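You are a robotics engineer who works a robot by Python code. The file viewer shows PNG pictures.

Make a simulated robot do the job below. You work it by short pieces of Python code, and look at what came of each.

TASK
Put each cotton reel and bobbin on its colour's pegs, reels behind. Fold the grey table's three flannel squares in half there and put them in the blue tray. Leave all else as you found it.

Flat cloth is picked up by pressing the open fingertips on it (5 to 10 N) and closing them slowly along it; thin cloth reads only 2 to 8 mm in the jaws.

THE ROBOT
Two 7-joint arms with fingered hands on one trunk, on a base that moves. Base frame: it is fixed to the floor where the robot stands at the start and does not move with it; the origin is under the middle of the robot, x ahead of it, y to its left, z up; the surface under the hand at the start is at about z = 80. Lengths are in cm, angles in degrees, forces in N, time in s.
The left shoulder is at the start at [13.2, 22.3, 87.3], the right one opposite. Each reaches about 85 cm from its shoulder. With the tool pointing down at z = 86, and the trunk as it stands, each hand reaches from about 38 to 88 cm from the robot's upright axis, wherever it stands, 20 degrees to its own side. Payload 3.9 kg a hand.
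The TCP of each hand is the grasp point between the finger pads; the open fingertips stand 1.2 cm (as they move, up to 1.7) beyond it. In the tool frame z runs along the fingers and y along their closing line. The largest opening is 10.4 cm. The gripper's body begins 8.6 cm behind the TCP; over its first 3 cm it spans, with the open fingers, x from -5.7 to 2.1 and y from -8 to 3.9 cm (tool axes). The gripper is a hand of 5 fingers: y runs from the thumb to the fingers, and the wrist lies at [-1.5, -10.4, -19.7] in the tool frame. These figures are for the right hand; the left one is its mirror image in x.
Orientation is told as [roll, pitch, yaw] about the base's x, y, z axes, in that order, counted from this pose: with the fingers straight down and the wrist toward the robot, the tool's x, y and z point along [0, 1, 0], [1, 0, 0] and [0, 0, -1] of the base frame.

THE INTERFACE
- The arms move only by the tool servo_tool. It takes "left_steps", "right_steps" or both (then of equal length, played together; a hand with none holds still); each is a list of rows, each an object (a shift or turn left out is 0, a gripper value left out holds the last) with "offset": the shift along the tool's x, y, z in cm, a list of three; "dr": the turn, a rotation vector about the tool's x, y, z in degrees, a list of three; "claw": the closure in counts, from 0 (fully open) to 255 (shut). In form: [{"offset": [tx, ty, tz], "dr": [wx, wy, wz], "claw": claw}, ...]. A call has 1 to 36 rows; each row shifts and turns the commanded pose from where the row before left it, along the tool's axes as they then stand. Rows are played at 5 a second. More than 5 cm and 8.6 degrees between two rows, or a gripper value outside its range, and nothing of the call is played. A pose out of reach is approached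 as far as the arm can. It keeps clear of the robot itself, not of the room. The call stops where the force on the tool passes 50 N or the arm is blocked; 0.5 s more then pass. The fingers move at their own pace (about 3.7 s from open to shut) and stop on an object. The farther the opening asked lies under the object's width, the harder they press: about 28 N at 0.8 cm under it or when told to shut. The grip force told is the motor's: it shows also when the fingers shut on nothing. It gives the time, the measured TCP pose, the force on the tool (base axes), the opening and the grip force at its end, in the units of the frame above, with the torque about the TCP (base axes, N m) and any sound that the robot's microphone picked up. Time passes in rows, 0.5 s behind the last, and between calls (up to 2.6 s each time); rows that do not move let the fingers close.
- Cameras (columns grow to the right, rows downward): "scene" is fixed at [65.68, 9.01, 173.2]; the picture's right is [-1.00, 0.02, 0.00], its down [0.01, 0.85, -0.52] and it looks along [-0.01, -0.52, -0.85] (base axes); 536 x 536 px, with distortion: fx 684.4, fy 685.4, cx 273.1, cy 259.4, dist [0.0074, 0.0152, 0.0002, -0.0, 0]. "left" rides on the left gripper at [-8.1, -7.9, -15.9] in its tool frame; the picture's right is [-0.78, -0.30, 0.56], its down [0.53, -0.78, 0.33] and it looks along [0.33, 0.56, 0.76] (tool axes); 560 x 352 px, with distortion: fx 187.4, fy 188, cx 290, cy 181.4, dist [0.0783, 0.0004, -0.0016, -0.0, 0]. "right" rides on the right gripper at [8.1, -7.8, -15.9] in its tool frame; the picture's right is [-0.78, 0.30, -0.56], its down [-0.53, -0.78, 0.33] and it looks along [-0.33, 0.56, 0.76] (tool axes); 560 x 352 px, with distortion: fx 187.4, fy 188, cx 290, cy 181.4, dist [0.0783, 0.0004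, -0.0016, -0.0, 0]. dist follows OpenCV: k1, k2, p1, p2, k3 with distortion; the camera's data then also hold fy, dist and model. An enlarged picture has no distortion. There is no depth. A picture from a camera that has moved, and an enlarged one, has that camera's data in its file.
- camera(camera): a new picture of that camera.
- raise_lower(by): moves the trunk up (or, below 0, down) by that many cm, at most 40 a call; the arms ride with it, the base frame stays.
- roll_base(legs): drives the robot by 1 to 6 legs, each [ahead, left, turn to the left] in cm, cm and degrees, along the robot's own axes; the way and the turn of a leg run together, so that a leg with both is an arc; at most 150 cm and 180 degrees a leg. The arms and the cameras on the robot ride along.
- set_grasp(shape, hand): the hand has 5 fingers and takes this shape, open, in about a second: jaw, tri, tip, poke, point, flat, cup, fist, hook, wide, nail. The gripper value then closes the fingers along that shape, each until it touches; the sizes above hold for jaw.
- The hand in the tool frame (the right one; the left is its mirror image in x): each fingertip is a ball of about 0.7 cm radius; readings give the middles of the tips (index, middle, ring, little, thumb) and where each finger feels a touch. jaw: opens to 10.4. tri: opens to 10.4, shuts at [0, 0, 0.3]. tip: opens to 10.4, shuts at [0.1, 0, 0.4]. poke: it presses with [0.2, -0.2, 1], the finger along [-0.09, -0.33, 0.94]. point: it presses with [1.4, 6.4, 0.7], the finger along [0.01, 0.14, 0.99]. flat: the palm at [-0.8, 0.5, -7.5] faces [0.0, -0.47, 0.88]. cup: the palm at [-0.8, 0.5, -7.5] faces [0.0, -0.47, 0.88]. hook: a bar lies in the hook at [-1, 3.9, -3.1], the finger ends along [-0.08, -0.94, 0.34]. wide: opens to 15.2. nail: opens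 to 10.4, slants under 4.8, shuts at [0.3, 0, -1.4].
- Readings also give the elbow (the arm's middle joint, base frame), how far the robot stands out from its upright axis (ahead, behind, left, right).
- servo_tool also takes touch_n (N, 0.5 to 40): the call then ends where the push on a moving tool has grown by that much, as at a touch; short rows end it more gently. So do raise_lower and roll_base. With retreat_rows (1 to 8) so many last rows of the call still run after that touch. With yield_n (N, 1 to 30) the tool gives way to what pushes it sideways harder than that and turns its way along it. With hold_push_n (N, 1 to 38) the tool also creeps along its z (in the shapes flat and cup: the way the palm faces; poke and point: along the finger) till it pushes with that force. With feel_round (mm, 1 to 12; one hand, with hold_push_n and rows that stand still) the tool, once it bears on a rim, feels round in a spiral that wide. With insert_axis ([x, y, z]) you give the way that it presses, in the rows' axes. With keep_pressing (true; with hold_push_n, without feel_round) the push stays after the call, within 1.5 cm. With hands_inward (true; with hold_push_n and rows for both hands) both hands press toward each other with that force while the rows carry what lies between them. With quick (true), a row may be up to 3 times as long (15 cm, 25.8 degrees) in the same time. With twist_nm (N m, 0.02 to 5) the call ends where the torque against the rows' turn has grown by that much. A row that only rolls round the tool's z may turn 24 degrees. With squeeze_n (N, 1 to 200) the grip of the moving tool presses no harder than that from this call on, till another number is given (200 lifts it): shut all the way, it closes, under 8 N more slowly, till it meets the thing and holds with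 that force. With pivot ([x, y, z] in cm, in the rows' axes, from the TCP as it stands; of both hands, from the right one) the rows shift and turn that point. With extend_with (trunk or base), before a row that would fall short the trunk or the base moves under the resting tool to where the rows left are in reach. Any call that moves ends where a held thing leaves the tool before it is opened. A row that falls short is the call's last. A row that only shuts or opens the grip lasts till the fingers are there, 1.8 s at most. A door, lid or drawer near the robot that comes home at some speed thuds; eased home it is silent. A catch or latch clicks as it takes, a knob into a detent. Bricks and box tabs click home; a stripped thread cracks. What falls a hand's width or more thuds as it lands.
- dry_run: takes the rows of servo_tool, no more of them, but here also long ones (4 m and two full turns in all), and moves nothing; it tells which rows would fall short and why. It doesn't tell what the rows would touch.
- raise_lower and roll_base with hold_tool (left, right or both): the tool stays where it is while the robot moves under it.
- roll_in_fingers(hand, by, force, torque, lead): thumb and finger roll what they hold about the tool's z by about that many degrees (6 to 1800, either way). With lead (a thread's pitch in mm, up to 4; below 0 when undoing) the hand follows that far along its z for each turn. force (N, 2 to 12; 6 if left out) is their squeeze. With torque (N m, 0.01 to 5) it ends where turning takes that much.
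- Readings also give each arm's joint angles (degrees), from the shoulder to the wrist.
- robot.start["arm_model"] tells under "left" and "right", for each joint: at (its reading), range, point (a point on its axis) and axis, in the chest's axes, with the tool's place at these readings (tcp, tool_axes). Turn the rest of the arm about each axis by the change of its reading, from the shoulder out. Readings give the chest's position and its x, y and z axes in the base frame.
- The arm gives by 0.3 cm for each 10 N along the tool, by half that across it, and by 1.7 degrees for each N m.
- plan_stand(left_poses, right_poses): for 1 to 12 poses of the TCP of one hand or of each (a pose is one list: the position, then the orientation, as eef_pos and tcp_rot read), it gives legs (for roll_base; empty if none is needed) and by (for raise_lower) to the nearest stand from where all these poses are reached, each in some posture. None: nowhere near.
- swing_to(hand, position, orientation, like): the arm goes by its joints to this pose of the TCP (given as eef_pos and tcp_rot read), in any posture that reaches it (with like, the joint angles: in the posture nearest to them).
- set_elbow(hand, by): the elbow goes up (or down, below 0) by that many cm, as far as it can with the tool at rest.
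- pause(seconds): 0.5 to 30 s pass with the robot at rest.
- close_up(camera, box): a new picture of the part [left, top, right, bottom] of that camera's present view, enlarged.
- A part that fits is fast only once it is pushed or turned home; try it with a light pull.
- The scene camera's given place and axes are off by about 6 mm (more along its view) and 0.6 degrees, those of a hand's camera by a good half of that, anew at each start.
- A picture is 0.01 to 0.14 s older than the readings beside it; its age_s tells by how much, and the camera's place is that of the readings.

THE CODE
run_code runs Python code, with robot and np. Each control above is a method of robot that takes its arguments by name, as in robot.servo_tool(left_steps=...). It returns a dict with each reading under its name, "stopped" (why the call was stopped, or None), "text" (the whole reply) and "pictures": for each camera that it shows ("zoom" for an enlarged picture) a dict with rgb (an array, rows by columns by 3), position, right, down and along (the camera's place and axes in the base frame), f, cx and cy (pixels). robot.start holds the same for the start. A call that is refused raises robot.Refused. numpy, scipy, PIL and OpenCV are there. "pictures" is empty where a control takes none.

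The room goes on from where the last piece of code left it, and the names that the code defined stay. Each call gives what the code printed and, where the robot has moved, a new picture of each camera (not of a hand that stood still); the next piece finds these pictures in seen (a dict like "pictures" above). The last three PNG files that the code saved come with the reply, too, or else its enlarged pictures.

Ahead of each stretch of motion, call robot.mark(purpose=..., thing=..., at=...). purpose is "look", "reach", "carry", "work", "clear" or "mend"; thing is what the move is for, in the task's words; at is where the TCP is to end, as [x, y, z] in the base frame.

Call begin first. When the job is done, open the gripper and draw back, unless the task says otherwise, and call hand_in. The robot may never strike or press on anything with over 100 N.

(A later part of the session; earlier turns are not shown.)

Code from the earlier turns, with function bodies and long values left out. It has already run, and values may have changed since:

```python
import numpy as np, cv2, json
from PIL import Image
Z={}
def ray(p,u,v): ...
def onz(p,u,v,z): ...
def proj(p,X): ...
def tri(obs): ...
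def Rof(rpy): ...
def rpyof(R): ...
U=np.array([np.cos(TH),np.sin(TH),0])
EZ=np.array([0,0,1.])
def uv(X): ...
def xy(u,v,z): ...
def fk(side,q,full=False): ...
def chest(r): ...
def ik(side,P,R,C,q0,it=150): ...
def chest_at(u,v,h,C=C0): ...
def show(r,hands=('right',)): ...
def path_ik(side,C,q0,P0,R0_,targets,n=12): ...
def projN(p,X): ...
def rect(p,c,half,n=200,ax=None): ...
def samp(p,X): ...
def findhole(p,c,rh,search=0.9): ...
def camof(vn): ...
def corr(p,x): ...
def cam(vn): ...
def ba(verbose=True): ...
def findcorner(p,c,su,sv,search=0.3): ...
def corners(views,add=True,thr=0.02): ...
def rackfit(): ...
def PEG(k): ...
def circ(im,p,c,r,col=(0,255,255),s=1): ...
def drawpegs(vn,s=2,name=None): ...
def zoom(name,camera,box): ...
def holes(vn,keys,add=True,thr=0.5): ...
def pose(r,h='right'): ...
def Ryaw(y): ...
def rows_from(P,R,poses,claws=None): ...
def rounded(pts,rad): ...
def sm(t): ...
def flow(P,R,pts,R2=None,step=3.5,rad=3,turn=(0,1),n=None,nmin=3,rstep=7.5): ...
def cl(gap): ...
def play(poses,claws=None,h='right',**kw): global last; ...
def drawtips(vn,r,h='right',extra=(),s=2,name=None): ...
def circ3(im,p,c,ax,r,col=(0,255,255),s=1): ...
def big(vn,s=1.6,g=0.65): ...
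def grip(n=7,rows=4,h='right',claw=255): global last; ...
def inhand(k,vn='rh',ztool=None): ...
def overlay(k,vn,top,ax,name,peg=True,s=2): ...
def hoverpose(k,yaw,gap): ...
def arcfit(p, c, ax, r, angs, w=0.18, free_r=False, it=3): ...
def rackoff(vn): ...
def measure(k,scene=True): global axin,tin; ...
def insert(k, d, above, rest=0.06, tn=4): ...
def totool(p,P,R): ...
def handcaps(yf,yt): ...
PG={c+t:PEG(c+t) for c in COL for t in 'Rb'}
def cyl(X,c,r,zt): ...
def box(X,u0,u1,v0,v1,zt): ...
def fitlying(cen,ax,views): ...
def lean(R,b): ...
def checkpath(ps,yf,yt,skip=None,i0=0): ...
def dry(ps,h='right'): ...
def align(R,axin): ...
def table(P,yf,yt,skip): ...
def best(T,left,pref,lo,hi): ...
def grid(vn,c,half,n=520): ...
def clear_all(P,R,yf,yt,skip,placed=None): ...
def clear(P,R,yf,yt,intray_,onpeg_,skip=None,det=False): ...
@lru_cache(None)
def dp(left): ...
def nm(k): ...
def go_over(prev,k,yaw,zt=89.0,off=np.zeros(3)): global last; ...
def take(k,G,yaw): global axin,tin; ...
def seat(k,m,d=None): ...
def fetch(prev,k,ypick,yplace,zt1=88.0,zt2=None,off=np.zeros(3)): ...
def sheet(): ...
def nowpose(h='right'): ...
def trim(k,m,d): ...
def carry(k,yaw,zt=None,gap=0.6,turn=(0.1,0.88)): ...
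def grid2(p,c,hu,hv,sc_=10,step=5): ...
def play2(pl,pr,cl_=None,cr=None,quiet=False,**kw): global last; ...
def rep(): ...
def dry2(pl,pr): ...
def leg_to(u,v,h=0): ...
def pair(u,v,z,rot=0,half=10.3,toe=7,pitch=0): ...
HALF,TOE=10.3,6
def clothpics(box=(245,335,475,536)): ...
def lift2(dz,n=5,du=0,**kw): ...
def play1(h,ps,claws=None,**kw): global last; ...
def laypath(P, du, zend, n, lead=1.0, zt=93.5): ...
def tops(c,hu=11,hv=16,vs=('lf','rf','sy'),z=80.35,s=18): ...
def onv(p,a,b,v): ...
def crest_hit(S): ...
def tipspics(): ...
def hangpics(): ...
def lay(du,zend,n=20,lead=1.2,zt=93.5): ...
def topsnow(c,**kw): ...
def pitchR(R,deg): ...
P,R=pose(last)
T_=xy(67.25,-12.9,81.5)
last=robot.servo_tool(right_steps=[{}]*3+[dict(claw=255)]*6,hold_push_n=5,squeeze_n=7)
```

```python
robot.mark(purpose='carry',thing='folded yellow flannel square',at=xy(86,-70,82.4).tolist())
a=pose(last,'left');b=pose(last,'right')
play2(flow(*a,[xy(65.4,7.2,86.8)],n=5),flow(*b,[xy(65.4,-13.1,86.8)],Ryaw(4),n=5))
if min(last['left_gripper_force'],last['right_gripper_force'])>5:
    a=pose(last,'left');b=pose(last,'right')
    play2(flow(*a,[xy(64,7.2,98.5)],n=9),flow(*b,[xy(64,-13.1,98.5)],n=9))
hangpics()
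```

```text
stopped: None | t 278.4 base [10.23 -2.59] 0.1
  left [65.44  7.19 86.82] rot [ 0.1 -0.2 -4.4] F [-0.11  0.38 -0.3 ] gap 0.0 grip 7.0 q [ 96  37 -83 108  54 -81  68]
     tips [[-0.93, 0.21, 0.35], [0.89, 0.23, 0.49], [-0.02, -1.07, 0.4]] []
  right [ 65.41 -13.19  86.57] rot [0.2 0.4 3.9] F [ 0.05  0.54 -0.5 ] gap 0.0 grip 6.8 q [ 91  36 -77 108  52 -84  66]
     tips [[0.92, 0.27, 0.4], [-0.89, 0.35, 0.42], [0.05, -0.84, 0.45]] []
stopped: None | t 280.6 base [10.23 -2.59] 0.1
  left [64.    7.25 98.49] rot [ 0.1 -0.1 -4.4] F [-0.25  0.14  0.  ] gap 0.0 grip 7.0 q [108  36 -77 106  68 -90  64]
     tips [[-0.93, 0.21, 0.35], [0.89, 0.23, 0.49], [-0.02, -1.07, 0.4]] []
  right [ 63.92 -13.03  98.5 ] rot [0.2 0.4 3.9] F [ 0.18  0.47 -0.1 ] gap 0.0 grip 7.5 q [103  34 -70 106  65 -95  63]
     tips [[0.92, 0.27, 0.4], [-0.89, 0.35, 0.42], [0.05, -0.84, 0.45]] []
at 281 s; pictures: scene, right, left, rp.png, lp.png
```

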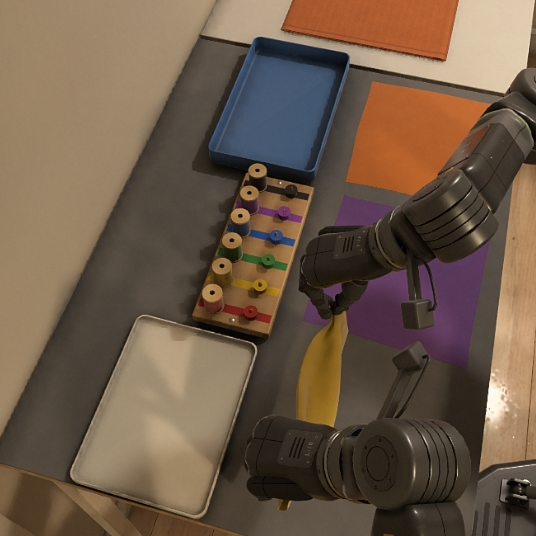

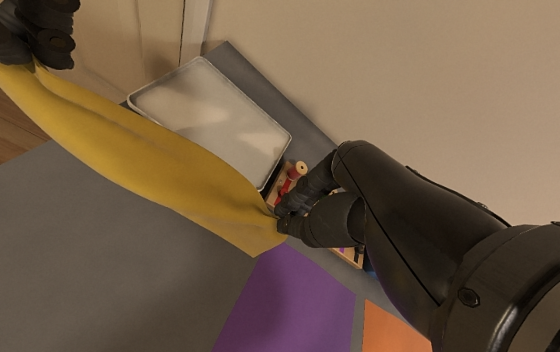

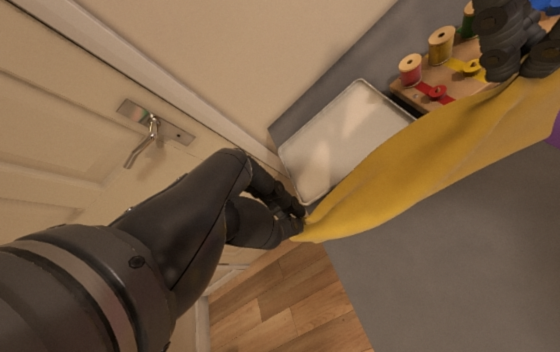

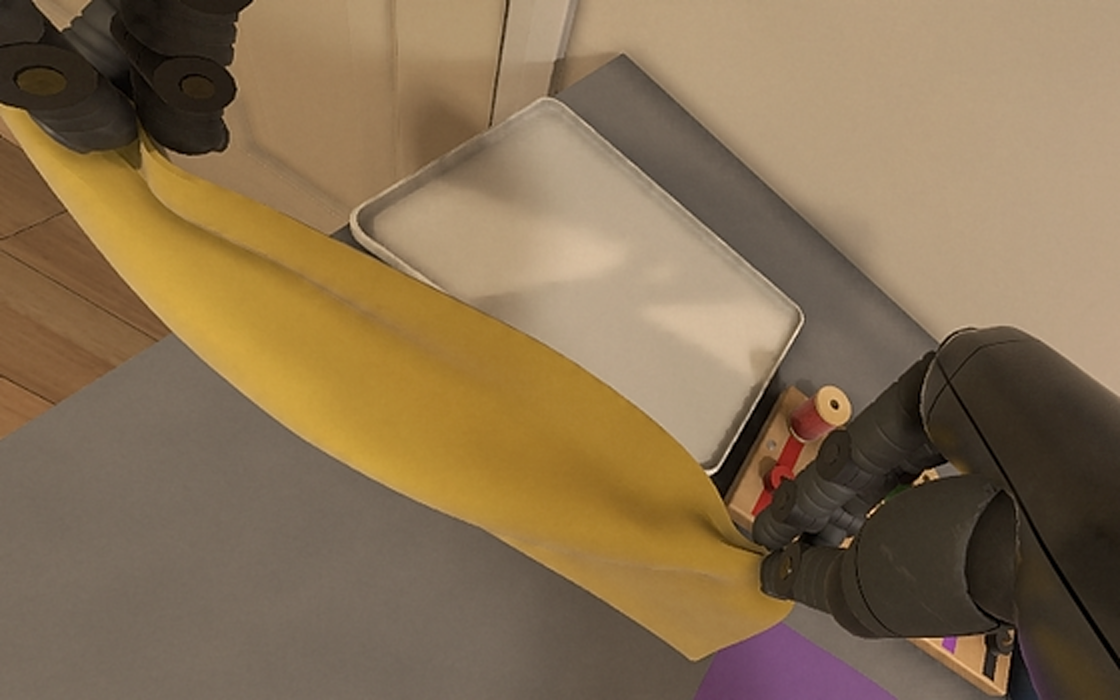

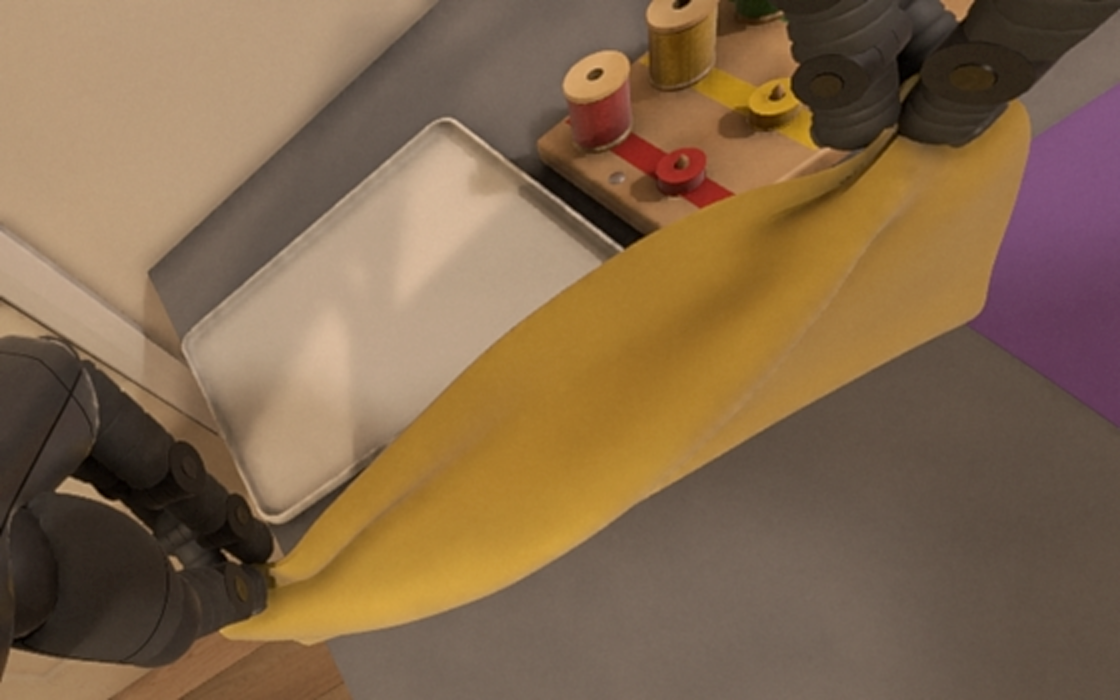

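```python
for n,p,q in [('R near',(694,660),(984,312))]:
    X,e=tri([(cam('rp'),p[0]/2,p[1]/2),(cam('lp'),q[0]/2,q[1]/2)]);print(n,uv(X),e)
L_=leg_to(13.3,-59.35,0);print(L_)
last=robot.roll_base(legs=[L_]);rep()
hangpics()
```

```text
R near [ 61.16 -14.96  88.98] [0.09, 0.09]
[3.02, -56.76, -0.1]
stopped: None | t 284.3 base [ 13.05 -60.1 ] 0.2
  left [ 67.19 -49.6   98.47] rot [ 0.  -0.1 -4.1] F [ 0.1   0.03 -0.1 ] gap 0.0 grip 7.0 q [108  36 -77 106  68 -90  64]
     tips [[-0.93, 0.21, 0.35], [0.89, 0.23, 0.49], [-0.02, -1.07, 0.4]] []
  right [ 67.2  -69.9   98.52] rot [0.2 0.  4.3] F [0.24 0.59 0.3 ] gap 0.0 grip 7.6 q [103  34 -70 107  65 -95  63]
     tips [[0.92, 0.27, 0.4], [-0.89, 0.35, 0.42], [0.05, -0.84, 0.45]] []
at 284 s; pictures: scene, right, left, rp.png, lp.png
```

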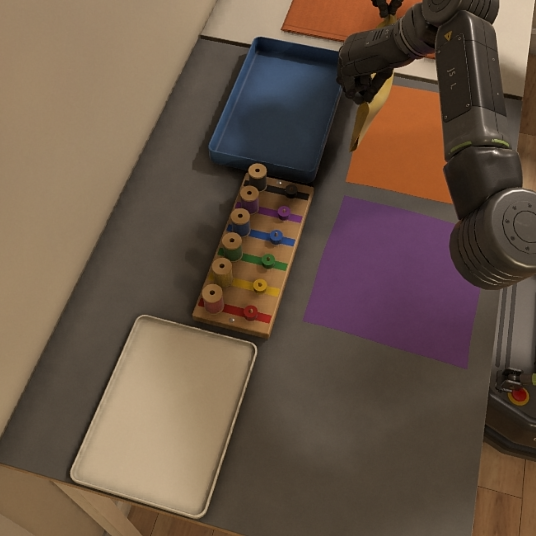

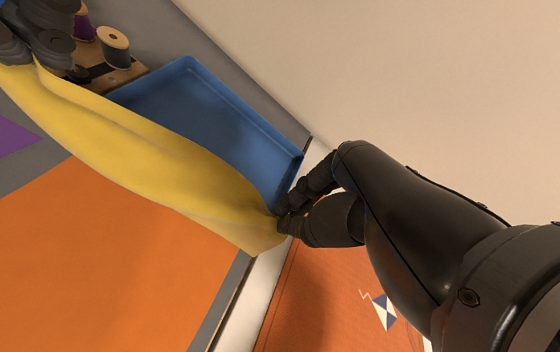

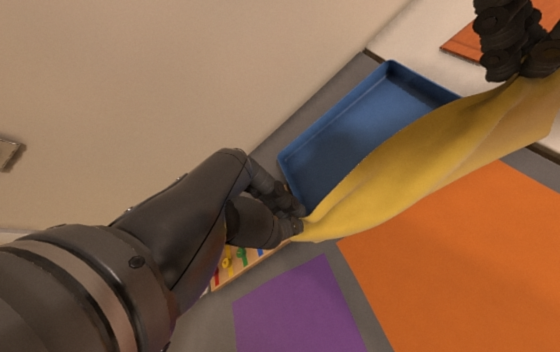

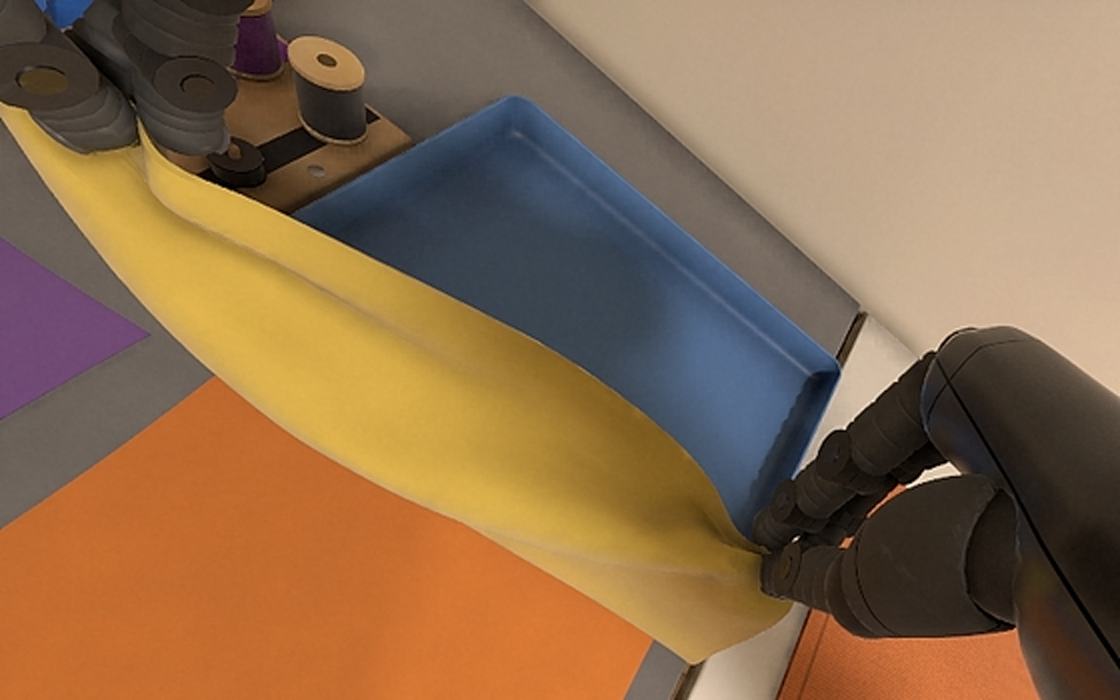

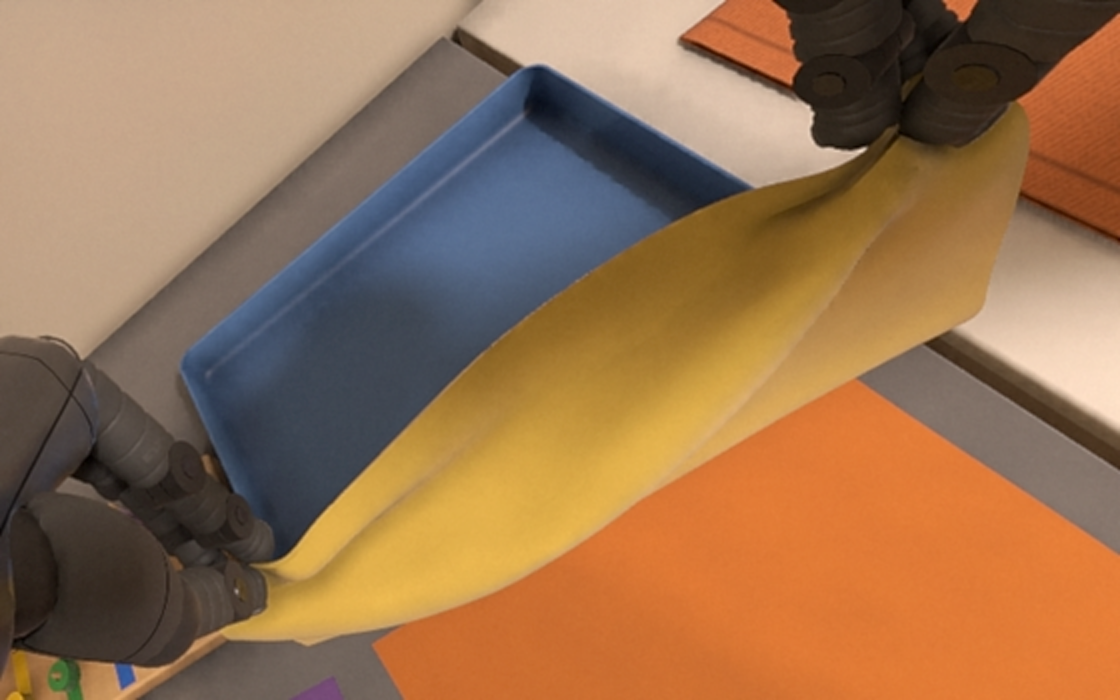

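```python
def traypath(P,v,uend,zend,n=26,u0=75.8,zt=92.7):
    pts=[xy(u0-1.2,v,max(zt+4.3,96.5)),xy(u0,v,zt),xy(uend-0.9,v,zend+0.6),xy(uend,v,zend)]
    path,s=rounded([P]+pts,2.5);t=np.arange(1,n+1)/n;w=0.6*sm(t)+0.4*t
    return [np.array([np.interp(x*s[-1],s,path[:,j]) for j in range(3)]) for x in w]
a=pose(last,'left');b=pose(last,'right')
pl=[(p,a[1]) for p in traypath(a[0],-49.6,85.7,82.4)];pr=[(p,b[1]) for p in traypath(b[0],-69.85,85.7,82.4)]
def trayclear(P,R,side,yf=2.1,yt=2.2):
    S,Rs=handcaps(yf,yt);S=S*([-1,1,1] if side=='left' else [1,1,1]);X=P+S@R.T
    d=np.min([box(X,91.05,91.4,-74.5,-44.9,83.65),box(X,72.7,73.05,-74.5,-44.9,83.65),box(X,72.7,91.4,-74.5,-74.15,83.65),box(X,72.7,91.4,-45.25,-44.9,83.65),cyl(X,PG['kR'],1.55,86.0)],0)
    return round(float((d-Rs).min()),2)
print(min(trayclear(p,x,'left') for p,x in pl),min(trayclear(p,x,'right') for p,x in pr))
if dry2(pl,pr):
    robot.mark(purpose='carry',thing='folded yellow flannel square',at=pr[-1][0].tolist())
    play2(pl,pr);tipspics()
```

```text
0.52 0.51
['every row is in reach']
stopped: None | t 289.9 base [ 13.06 -60.11] 0.2
  left [ 85.75 -49.63  82.39] rot [ 0.1 -0.1 -4.1] F [0.1  0.03 0.1 ] gap 0.0 grip 6.7 q [ 93  18 -84  58  59 -61  42]
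     tips [[-0.93, 0.21, 0.35], [0.89, 0.23, 0.49], [-0.02, -1.07, 0.4]] []
  right [ 85.73 -69.9   82.33] rot [0.3 0.  4.3] F [-0.21  0.36 -0.1 ] gap 0.0 grip 7.3 q [ 90  17 -76  59  54 -65  40]
     tips [[0.92, 0.27, 0.4], [-0.96, 0.37, 0.51], [0.05, -0.84, 0.45]] []
at 290 s; pictures: scene, right, left, hp.png
```

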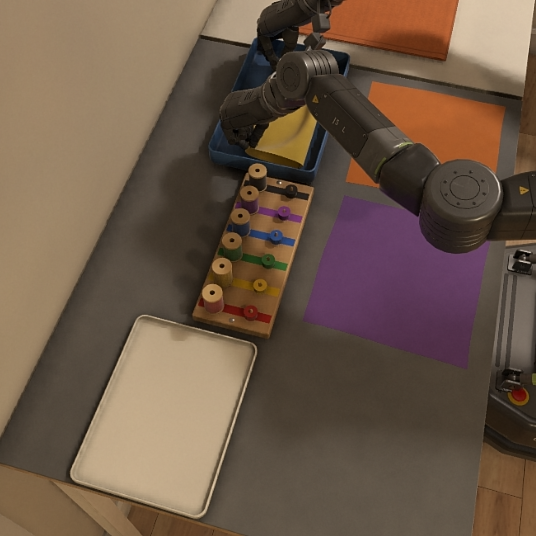

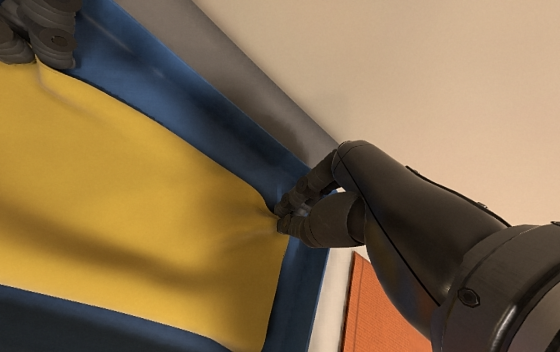

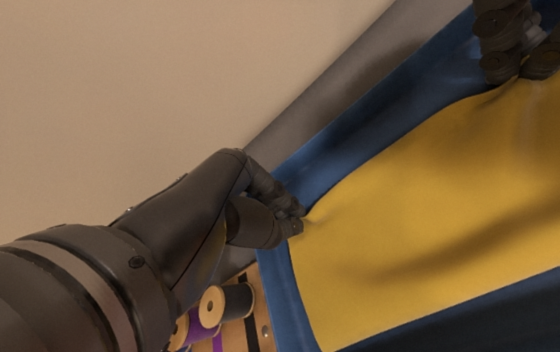

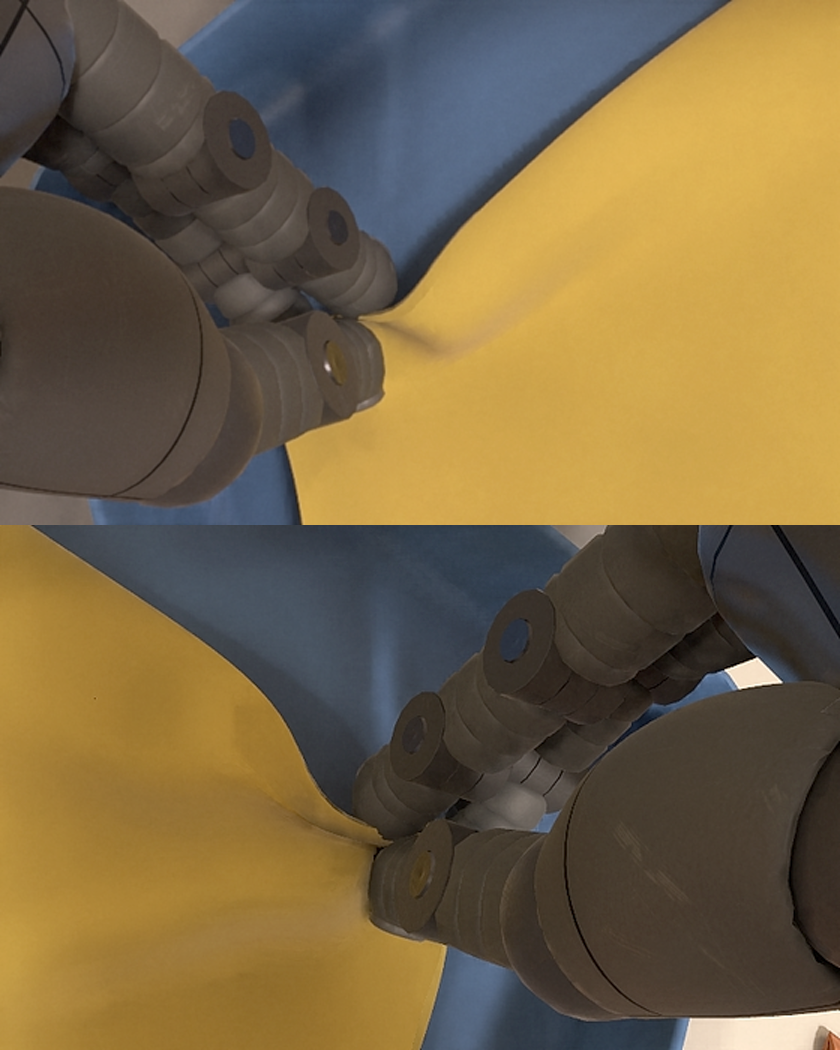

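```python
robot.mark(purpose='clear',thing='folded yellow flannel square',at=xy(84,-69.9,89).tolist())
last=robot.servo_tool(left_steps=[dict(claw=188)],right_steps=[dict(claw=188)])
a=pose(last,'left');b=pose(last,'right')
play2(flow(*a,[a[0]+3.5*EZ,a[0]+7*EZ-3*U],n=6,rad=2),flow(*b,[b[0]+3.5*EZ,b[0]+7*EZ-3*U],n=6,rad=2))
topsnow((82,-59.7),hu=10.5,z=80.7)
zoom('lp','left',[250,60,560,352]);zoom('rp','right',[20,60,330,352])
Image.fromarray(np.vstack([big('lp',1.5,0.9),big('rp',1.5,0.9)])).save('hp.png')
```

```text
stopped: None | t 292.9 base [ 13.06 -60.11] 0.2
  left [ 82.75 -49.66  89.4 ] rot [ 0.1 -0.1 -4.1] F [-0.18  0.26  0.1 ] gap 2.67 grip 0.0 q [ 98  22 -80  69  60 -71  45]
     tips [[-0.9, 2.2, 0.36], [0.81, 2.1, 0.47], [-0.01, -2.16, 0.29]] []
  right [ 82.77 -69.97  89.35] rot [0.2 0.  4.2] F [ 0.3  0.4 -0.1] gap 2.81 grip 0.0 q [ 95  22 -75  70  56 -74  44]
     tips [[0.91, 2.15, 0.4], [-0.88, 2.08, 0.39], [-0.03, -2.24, 0.24]] []
at 293 s; pictures: scene, right, left, tops.png, hp.png
```

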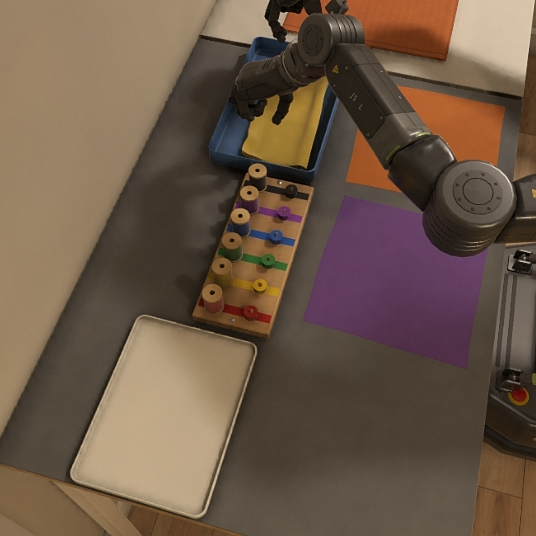

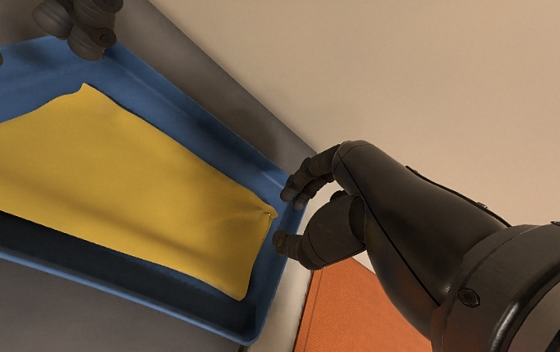

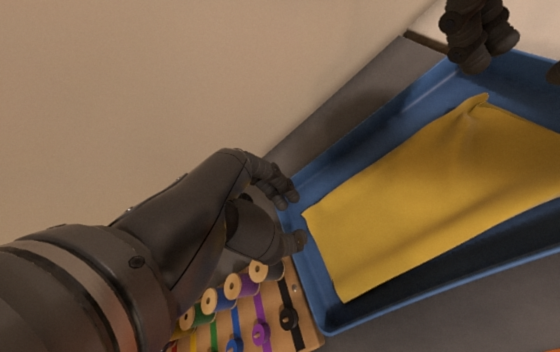

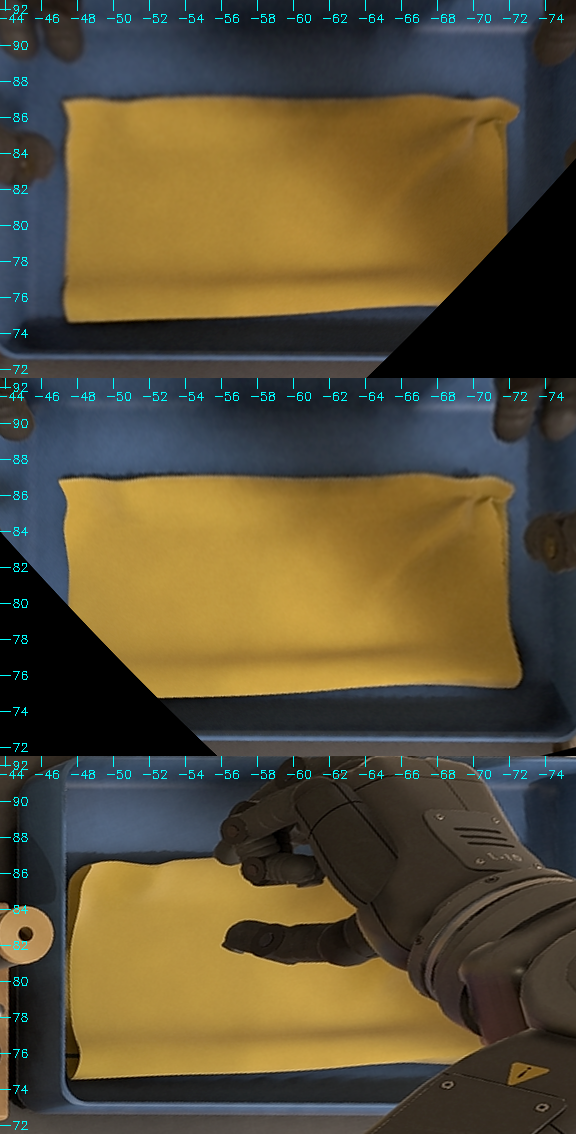

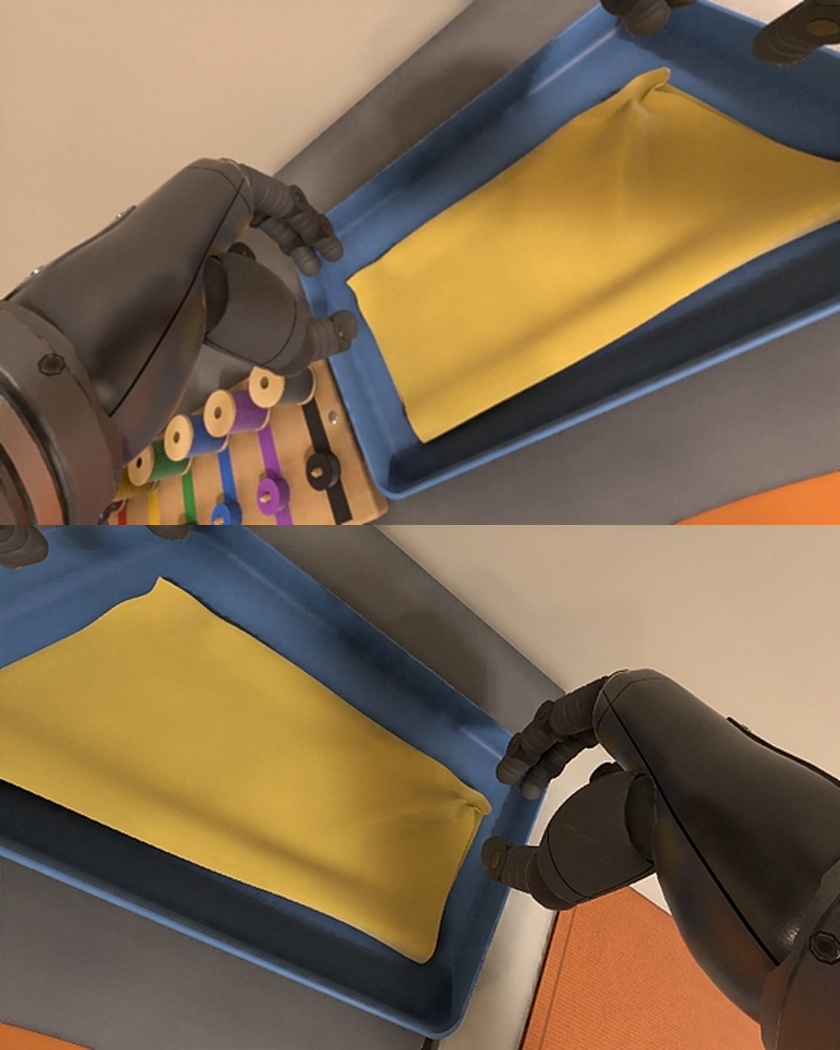

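```python
import inspect
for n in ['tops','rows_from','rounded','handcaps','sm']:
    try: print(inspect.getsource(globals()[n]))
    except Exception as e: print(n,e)
Z['sc']=robot.camera(camera='scene')['pictures']['scene']
Image.fromarray(big('sc',1.8,0.85)).save('sc.png')
im=grid2(cam('sc'),xy(62,-45,80.2),32,42,sc_=12)
Image.fromarray(im).save('top.png')
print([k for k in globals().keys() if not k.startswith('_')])
```

```text
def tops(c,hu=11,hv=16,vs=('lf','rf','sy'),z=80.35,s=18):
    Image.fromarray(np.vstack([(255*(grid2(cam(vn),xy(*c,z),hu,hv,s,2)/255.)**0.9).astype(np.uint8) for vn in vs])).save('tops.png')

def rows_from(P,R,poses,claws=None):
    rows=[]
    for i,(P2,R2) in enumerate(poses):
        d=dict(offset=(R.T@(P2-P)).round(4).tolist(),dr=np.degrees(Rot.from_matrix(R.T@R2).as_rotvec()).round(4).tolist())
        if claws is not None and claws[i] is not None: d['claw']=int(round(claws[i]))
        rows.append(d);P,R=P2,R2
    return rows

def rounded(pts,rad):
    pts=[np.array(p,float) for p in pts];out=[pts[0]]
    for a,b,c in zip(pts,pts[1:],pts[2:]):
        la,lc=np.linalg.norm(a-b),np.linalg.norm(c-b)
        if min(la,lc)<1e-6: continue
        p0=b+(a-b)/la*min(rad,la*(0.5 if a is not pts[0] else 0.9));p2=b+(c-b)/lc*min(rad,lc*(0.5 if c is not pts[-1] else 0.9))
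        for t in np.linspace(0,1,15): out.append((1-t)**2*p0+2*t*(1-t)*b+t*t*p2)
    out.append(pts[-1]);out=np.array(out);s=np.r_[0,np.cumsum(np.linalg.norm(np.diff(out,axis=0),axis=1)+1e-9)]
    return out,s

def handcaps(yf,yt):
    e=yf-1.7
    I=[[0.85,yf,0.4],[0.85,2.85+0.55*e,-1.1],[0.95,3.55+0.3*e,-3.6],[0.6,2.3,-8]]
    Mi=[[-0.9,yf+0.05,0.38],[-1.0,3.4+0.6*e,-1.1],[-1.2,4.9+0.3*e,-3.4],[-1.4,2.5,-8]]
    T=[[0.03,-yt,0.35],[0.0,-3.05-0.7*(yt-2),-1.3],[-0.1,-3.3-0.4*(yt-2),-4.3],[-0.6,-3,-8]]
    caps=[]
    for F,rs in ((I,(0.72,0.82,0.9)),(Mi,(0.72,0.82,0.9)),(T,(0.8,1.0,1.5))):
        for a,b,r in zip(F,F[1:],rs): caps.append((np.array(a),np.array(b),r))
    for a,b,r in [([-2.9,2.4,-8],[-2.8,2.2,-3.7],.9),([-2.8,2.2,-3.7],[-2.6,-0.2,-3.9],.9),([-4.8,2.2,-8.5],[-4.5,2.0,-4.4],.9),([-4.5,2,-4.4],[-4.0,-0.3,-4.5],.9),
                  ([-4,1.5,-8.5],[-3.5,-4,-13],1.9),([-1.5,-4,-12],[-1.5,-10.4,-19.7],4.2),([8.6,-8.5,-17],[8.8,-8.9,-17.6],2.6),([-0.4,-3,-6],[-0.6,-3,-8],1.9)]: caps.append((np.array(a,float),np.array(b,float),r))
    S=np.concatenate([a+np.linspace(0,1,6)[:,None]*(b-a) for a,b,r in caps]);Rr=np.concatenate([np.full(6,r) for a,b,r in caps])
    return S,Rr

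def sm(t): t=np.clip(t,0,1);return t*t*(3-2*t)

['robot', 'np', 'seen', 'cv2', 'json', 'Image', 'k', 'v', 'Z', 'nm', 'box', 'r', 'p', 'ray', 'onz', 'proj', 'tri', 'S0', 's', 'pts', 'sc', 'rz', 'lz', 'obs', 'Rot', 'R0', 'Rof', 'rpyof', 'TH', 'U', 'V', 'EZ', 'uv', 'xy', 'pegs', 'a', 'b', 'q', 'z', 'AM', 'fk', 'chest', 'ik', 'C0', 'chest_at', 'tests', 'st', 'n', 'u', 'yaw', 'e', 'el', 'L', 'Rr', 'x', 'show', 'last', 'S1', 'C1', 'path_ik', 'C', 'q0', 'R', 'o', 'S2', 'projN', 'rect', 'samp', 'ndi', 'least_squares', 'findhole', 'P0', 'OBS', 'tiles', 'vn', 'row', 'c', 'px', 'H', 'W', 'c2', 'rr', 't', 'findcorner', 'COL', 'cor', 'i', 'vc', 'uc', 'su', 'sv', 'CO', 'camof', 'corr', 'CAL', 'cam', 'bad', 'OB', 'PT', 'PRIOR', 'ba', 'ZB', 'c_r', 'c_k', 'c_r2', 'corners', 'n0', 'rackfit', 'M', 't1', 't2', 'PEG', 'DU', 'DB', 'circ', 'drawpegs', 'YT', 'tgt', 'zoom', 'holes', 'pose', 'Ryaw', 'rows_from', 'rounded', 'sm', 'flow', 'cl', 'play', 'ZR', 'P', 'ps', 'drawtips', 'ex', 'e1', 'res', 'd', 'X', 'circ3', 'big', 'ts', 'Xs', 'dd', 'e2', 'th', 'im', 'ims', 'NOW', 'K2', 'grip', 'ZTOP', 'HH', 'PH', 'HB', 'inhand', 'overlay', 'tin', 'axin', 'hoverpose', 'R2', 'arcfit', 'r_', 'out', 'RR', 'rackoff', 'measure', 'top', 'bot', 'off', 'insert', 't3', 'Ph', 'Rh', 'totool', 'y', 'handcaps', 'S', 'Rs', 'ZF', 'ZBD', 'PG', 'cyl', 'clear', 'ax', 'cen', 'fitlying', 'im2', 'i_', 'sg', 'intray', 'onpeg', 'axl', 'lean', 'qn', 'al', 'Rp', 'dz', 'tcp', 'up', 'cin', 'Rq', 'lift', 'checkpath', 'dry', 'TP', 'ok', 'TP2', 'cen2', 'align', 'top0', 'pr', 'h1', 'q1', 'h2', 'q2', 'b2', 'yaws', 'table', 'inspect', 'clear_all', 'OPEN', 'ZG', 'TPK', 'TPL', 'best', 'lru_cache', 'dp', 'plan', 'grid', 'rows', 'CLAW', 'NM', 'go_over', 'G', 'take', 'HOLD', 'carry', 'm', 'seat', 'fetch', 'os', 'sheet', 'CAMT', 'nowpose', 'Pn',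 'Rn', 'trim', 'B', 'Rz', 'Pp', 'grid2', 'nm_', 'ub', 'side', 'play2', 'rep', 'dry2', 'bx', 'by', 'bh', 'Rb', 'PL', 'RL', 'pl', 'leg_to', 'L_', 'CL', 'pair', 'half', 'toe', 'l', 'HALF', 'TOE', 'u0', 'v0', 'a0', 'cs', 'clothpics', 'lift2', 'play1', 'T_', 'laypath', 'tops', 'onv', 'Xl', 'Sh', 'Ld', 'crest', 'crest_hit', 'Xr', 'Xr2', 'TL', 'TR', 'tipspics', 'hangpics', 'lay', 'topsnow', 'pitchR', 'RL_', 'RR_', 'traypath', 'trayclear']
at 293 s; pictures: sc.png, top.png
```

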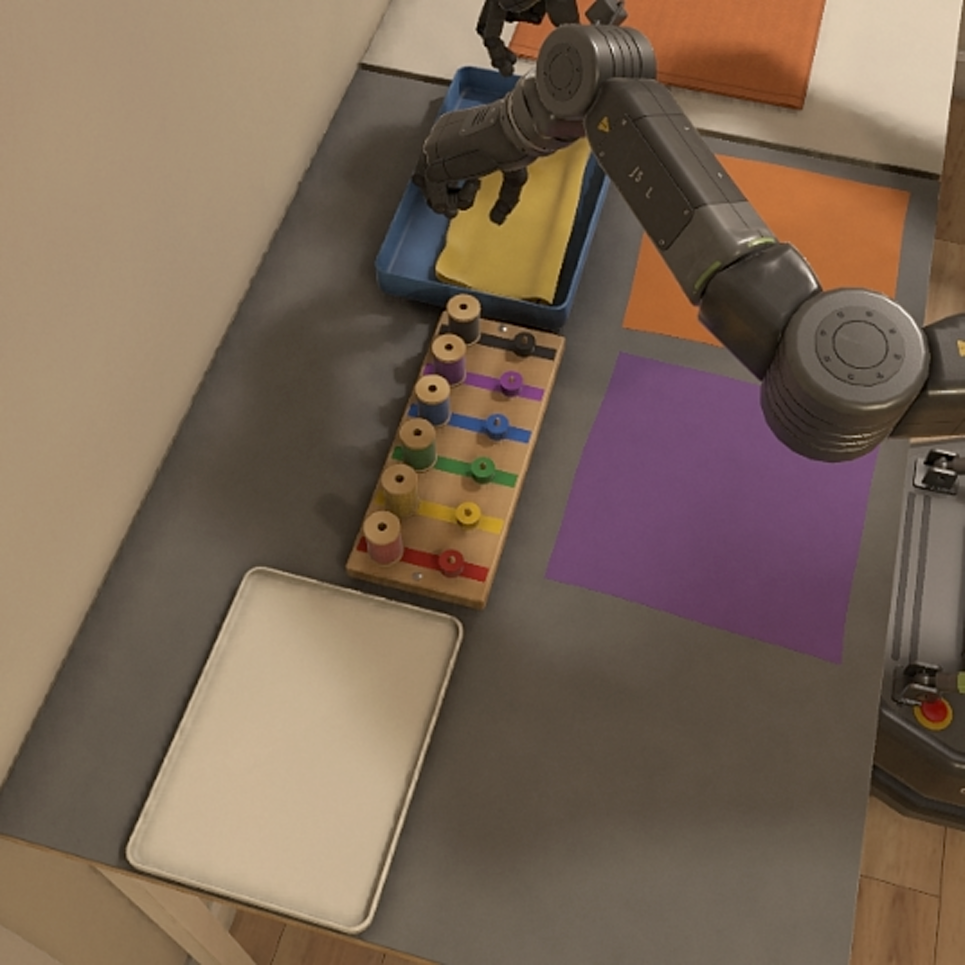

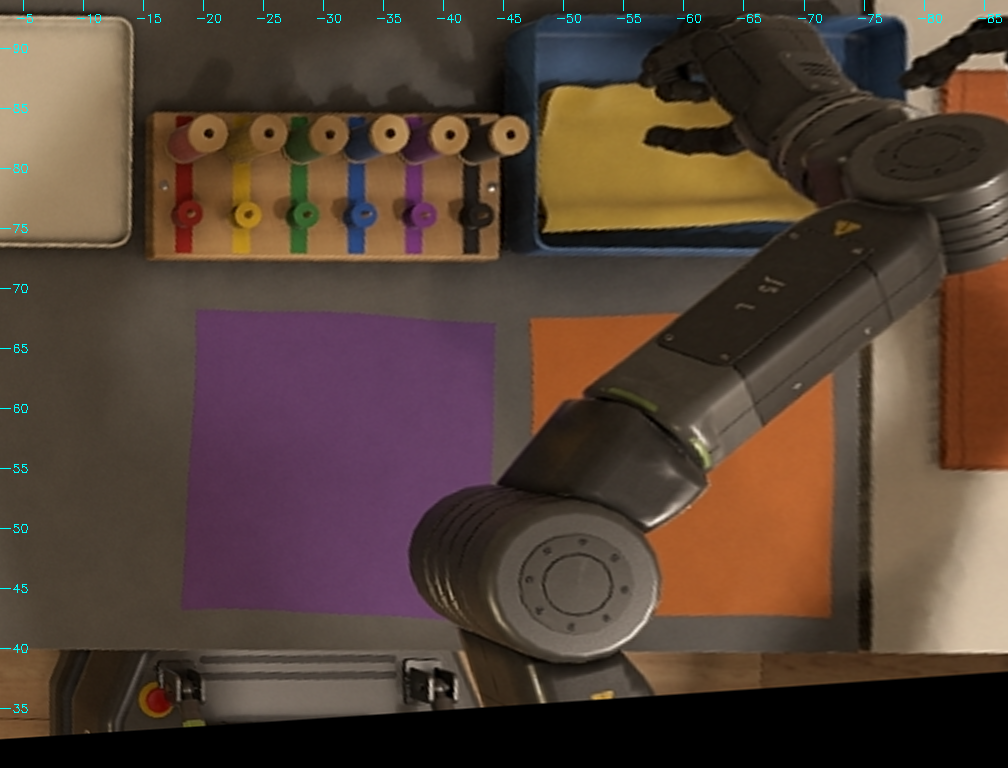

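```python
TOE=4
u0,v0,a0=55.0,-59.8,0.1
(PL,RL),(PR,RR)=pair(u0-0.9,v0,83.0,a0,HALF,TOE)
a=pose(last,'left');b=pose(last,'right')
pl=flow(*a,[PL+3*U+5.5*EZ,PL],RL,n=14,rad=6);pr=flow(*b,[PR+3*U+5.5*EZ,PR],RR,n=14,rad=6)
print([uv(p) for p,_ in pl])
dry2(pl+[(PL-1.8*EZ,RL),(PL+3*EZ,RL),(PL+8*EZ-1*U,RL),(PL+13.3*EZ-1.8*U,RL)],pr+[(PR-1.8*EZ,RR),(PR+3*EZ,RR),(PR+8*EZ-1*U,RR),(PR+13.3*EZ-1.8*U,RR)])
print(min(trayclear(p,r_,'left',3,3) for p,r_ in pl),min(trayclear(p,r_,'right',3,3) for p,r_ in pr))
```

```text
[array([ 82.3 , -49.66,  89.38]), array([ 81.04, -49.65,  89.34]), array([ 79.1 , -49.64,  89.27]), array([ 76.62, -49.62,  89.19]), array([ 73.74, -49.6 ,  89.08]), array([ 70.58, -49.58,  88.97]), array([ 67.29, -49.56,  88.86]), array([ 64.  , -49.54,  88.74]), array([ 60.86, -49.52,  88.44]), array([ 58.16, -49.51,  87.45]), array([ 56.18, -49.5 ,  85.97]), array([ 54.95, -49.5 ,  84.48]), array([ 54.3, -49.5,  83.4]), array([ 54.08, -49.5 ,  83.  ])]
['every row is in reach']
4.23 4.2
at 293 s; pictures: scene
```

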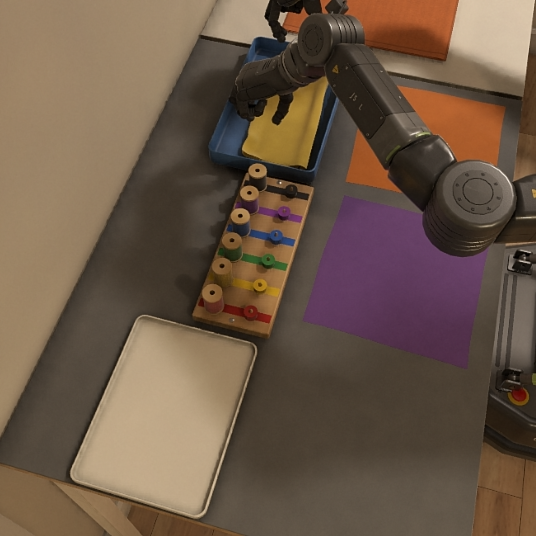

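```python
robot.mark(purpose='reach',thing='orange flannel square',at=xy(u0-0.9,v0,83.0).round(1).tolist())
cs=[None,None,140]+[None]*11
play2(pl,pr,cs,cs)
topsnow((55,-59.8),hu=15,z=80.15)
```

```text
stopped: None | t 296.1 base [ 13.06 -60.11] 0.2
  left [ 54.   -49.55  82.99] rot [ 0.1 -0.2 -4.1] F [-0.03  0.1   0.1 ] gap 4.49 grip 0.0 q [ 91  42 -87 138  46 -93  89]
     tips [[-0.82, 2.98, 0.45], [0.91, 3.09, 0.43], [0.01, -3.17, 0.27]] []
  right [ 54.06 -70.08  83.03] rot [ 0.3 -0.1  4.2] F [0.08 0.44 0.2 ] gap 4.55 grip 0.2 q [ 85  41 -81 138  45 -96  87]
     tips [[0.89, 3.01, 0.46], [-0.81, 2.94, 0.42], [0.12, -3.13, 0.33]] []
at 296 s; pictures: scene, right, left, tops.png
```

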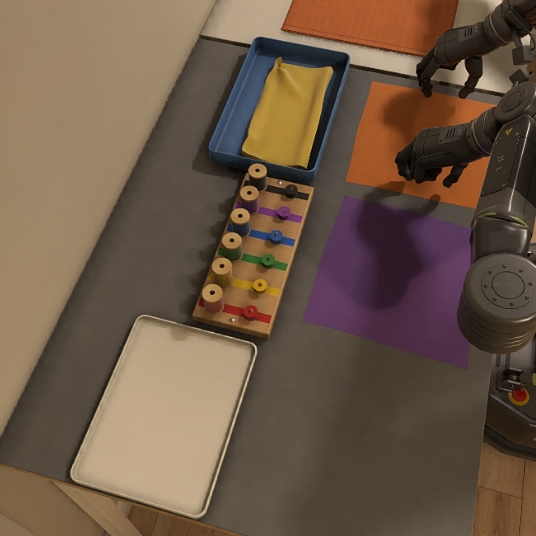

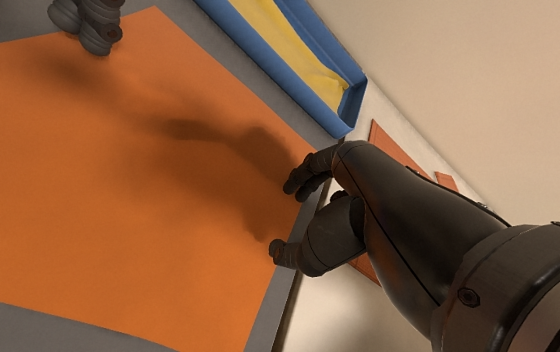

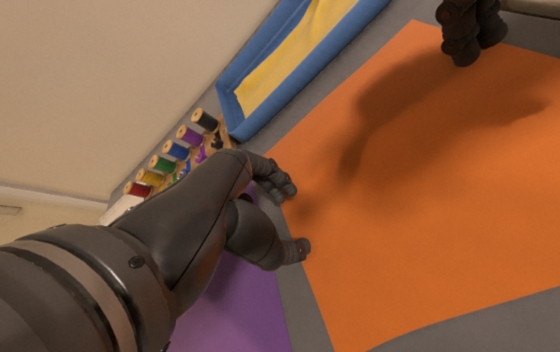

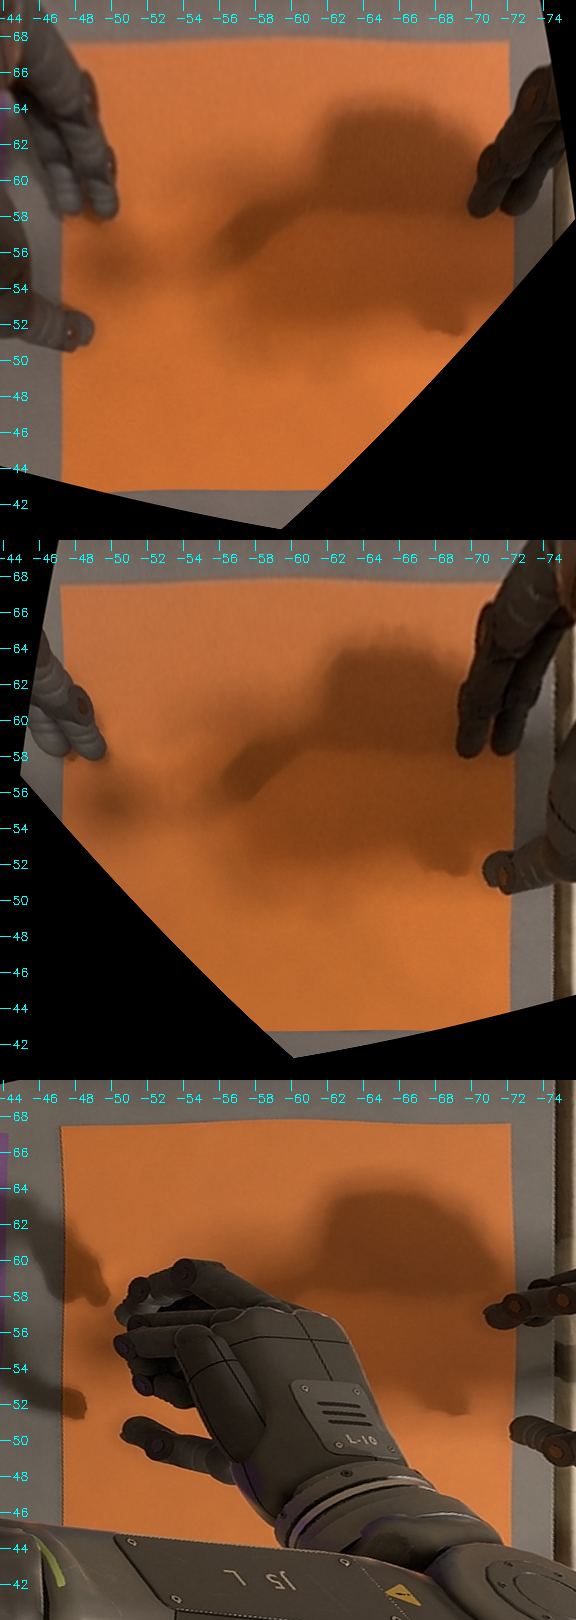

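```python
zoom('ty','scene',[200,30,360,190])
Image.fromarray(big('ty',1.8,0.85)).save('ty.png')
Image.fromarray((255*(grid2(cam('ty'),xy(82,-59.7,80.7),11,17,28,2)/255.)**0.85).astype(np.uint8)).save('tops.png')
```

```text
at 296 s; pictures: ty.png, tops.png
```

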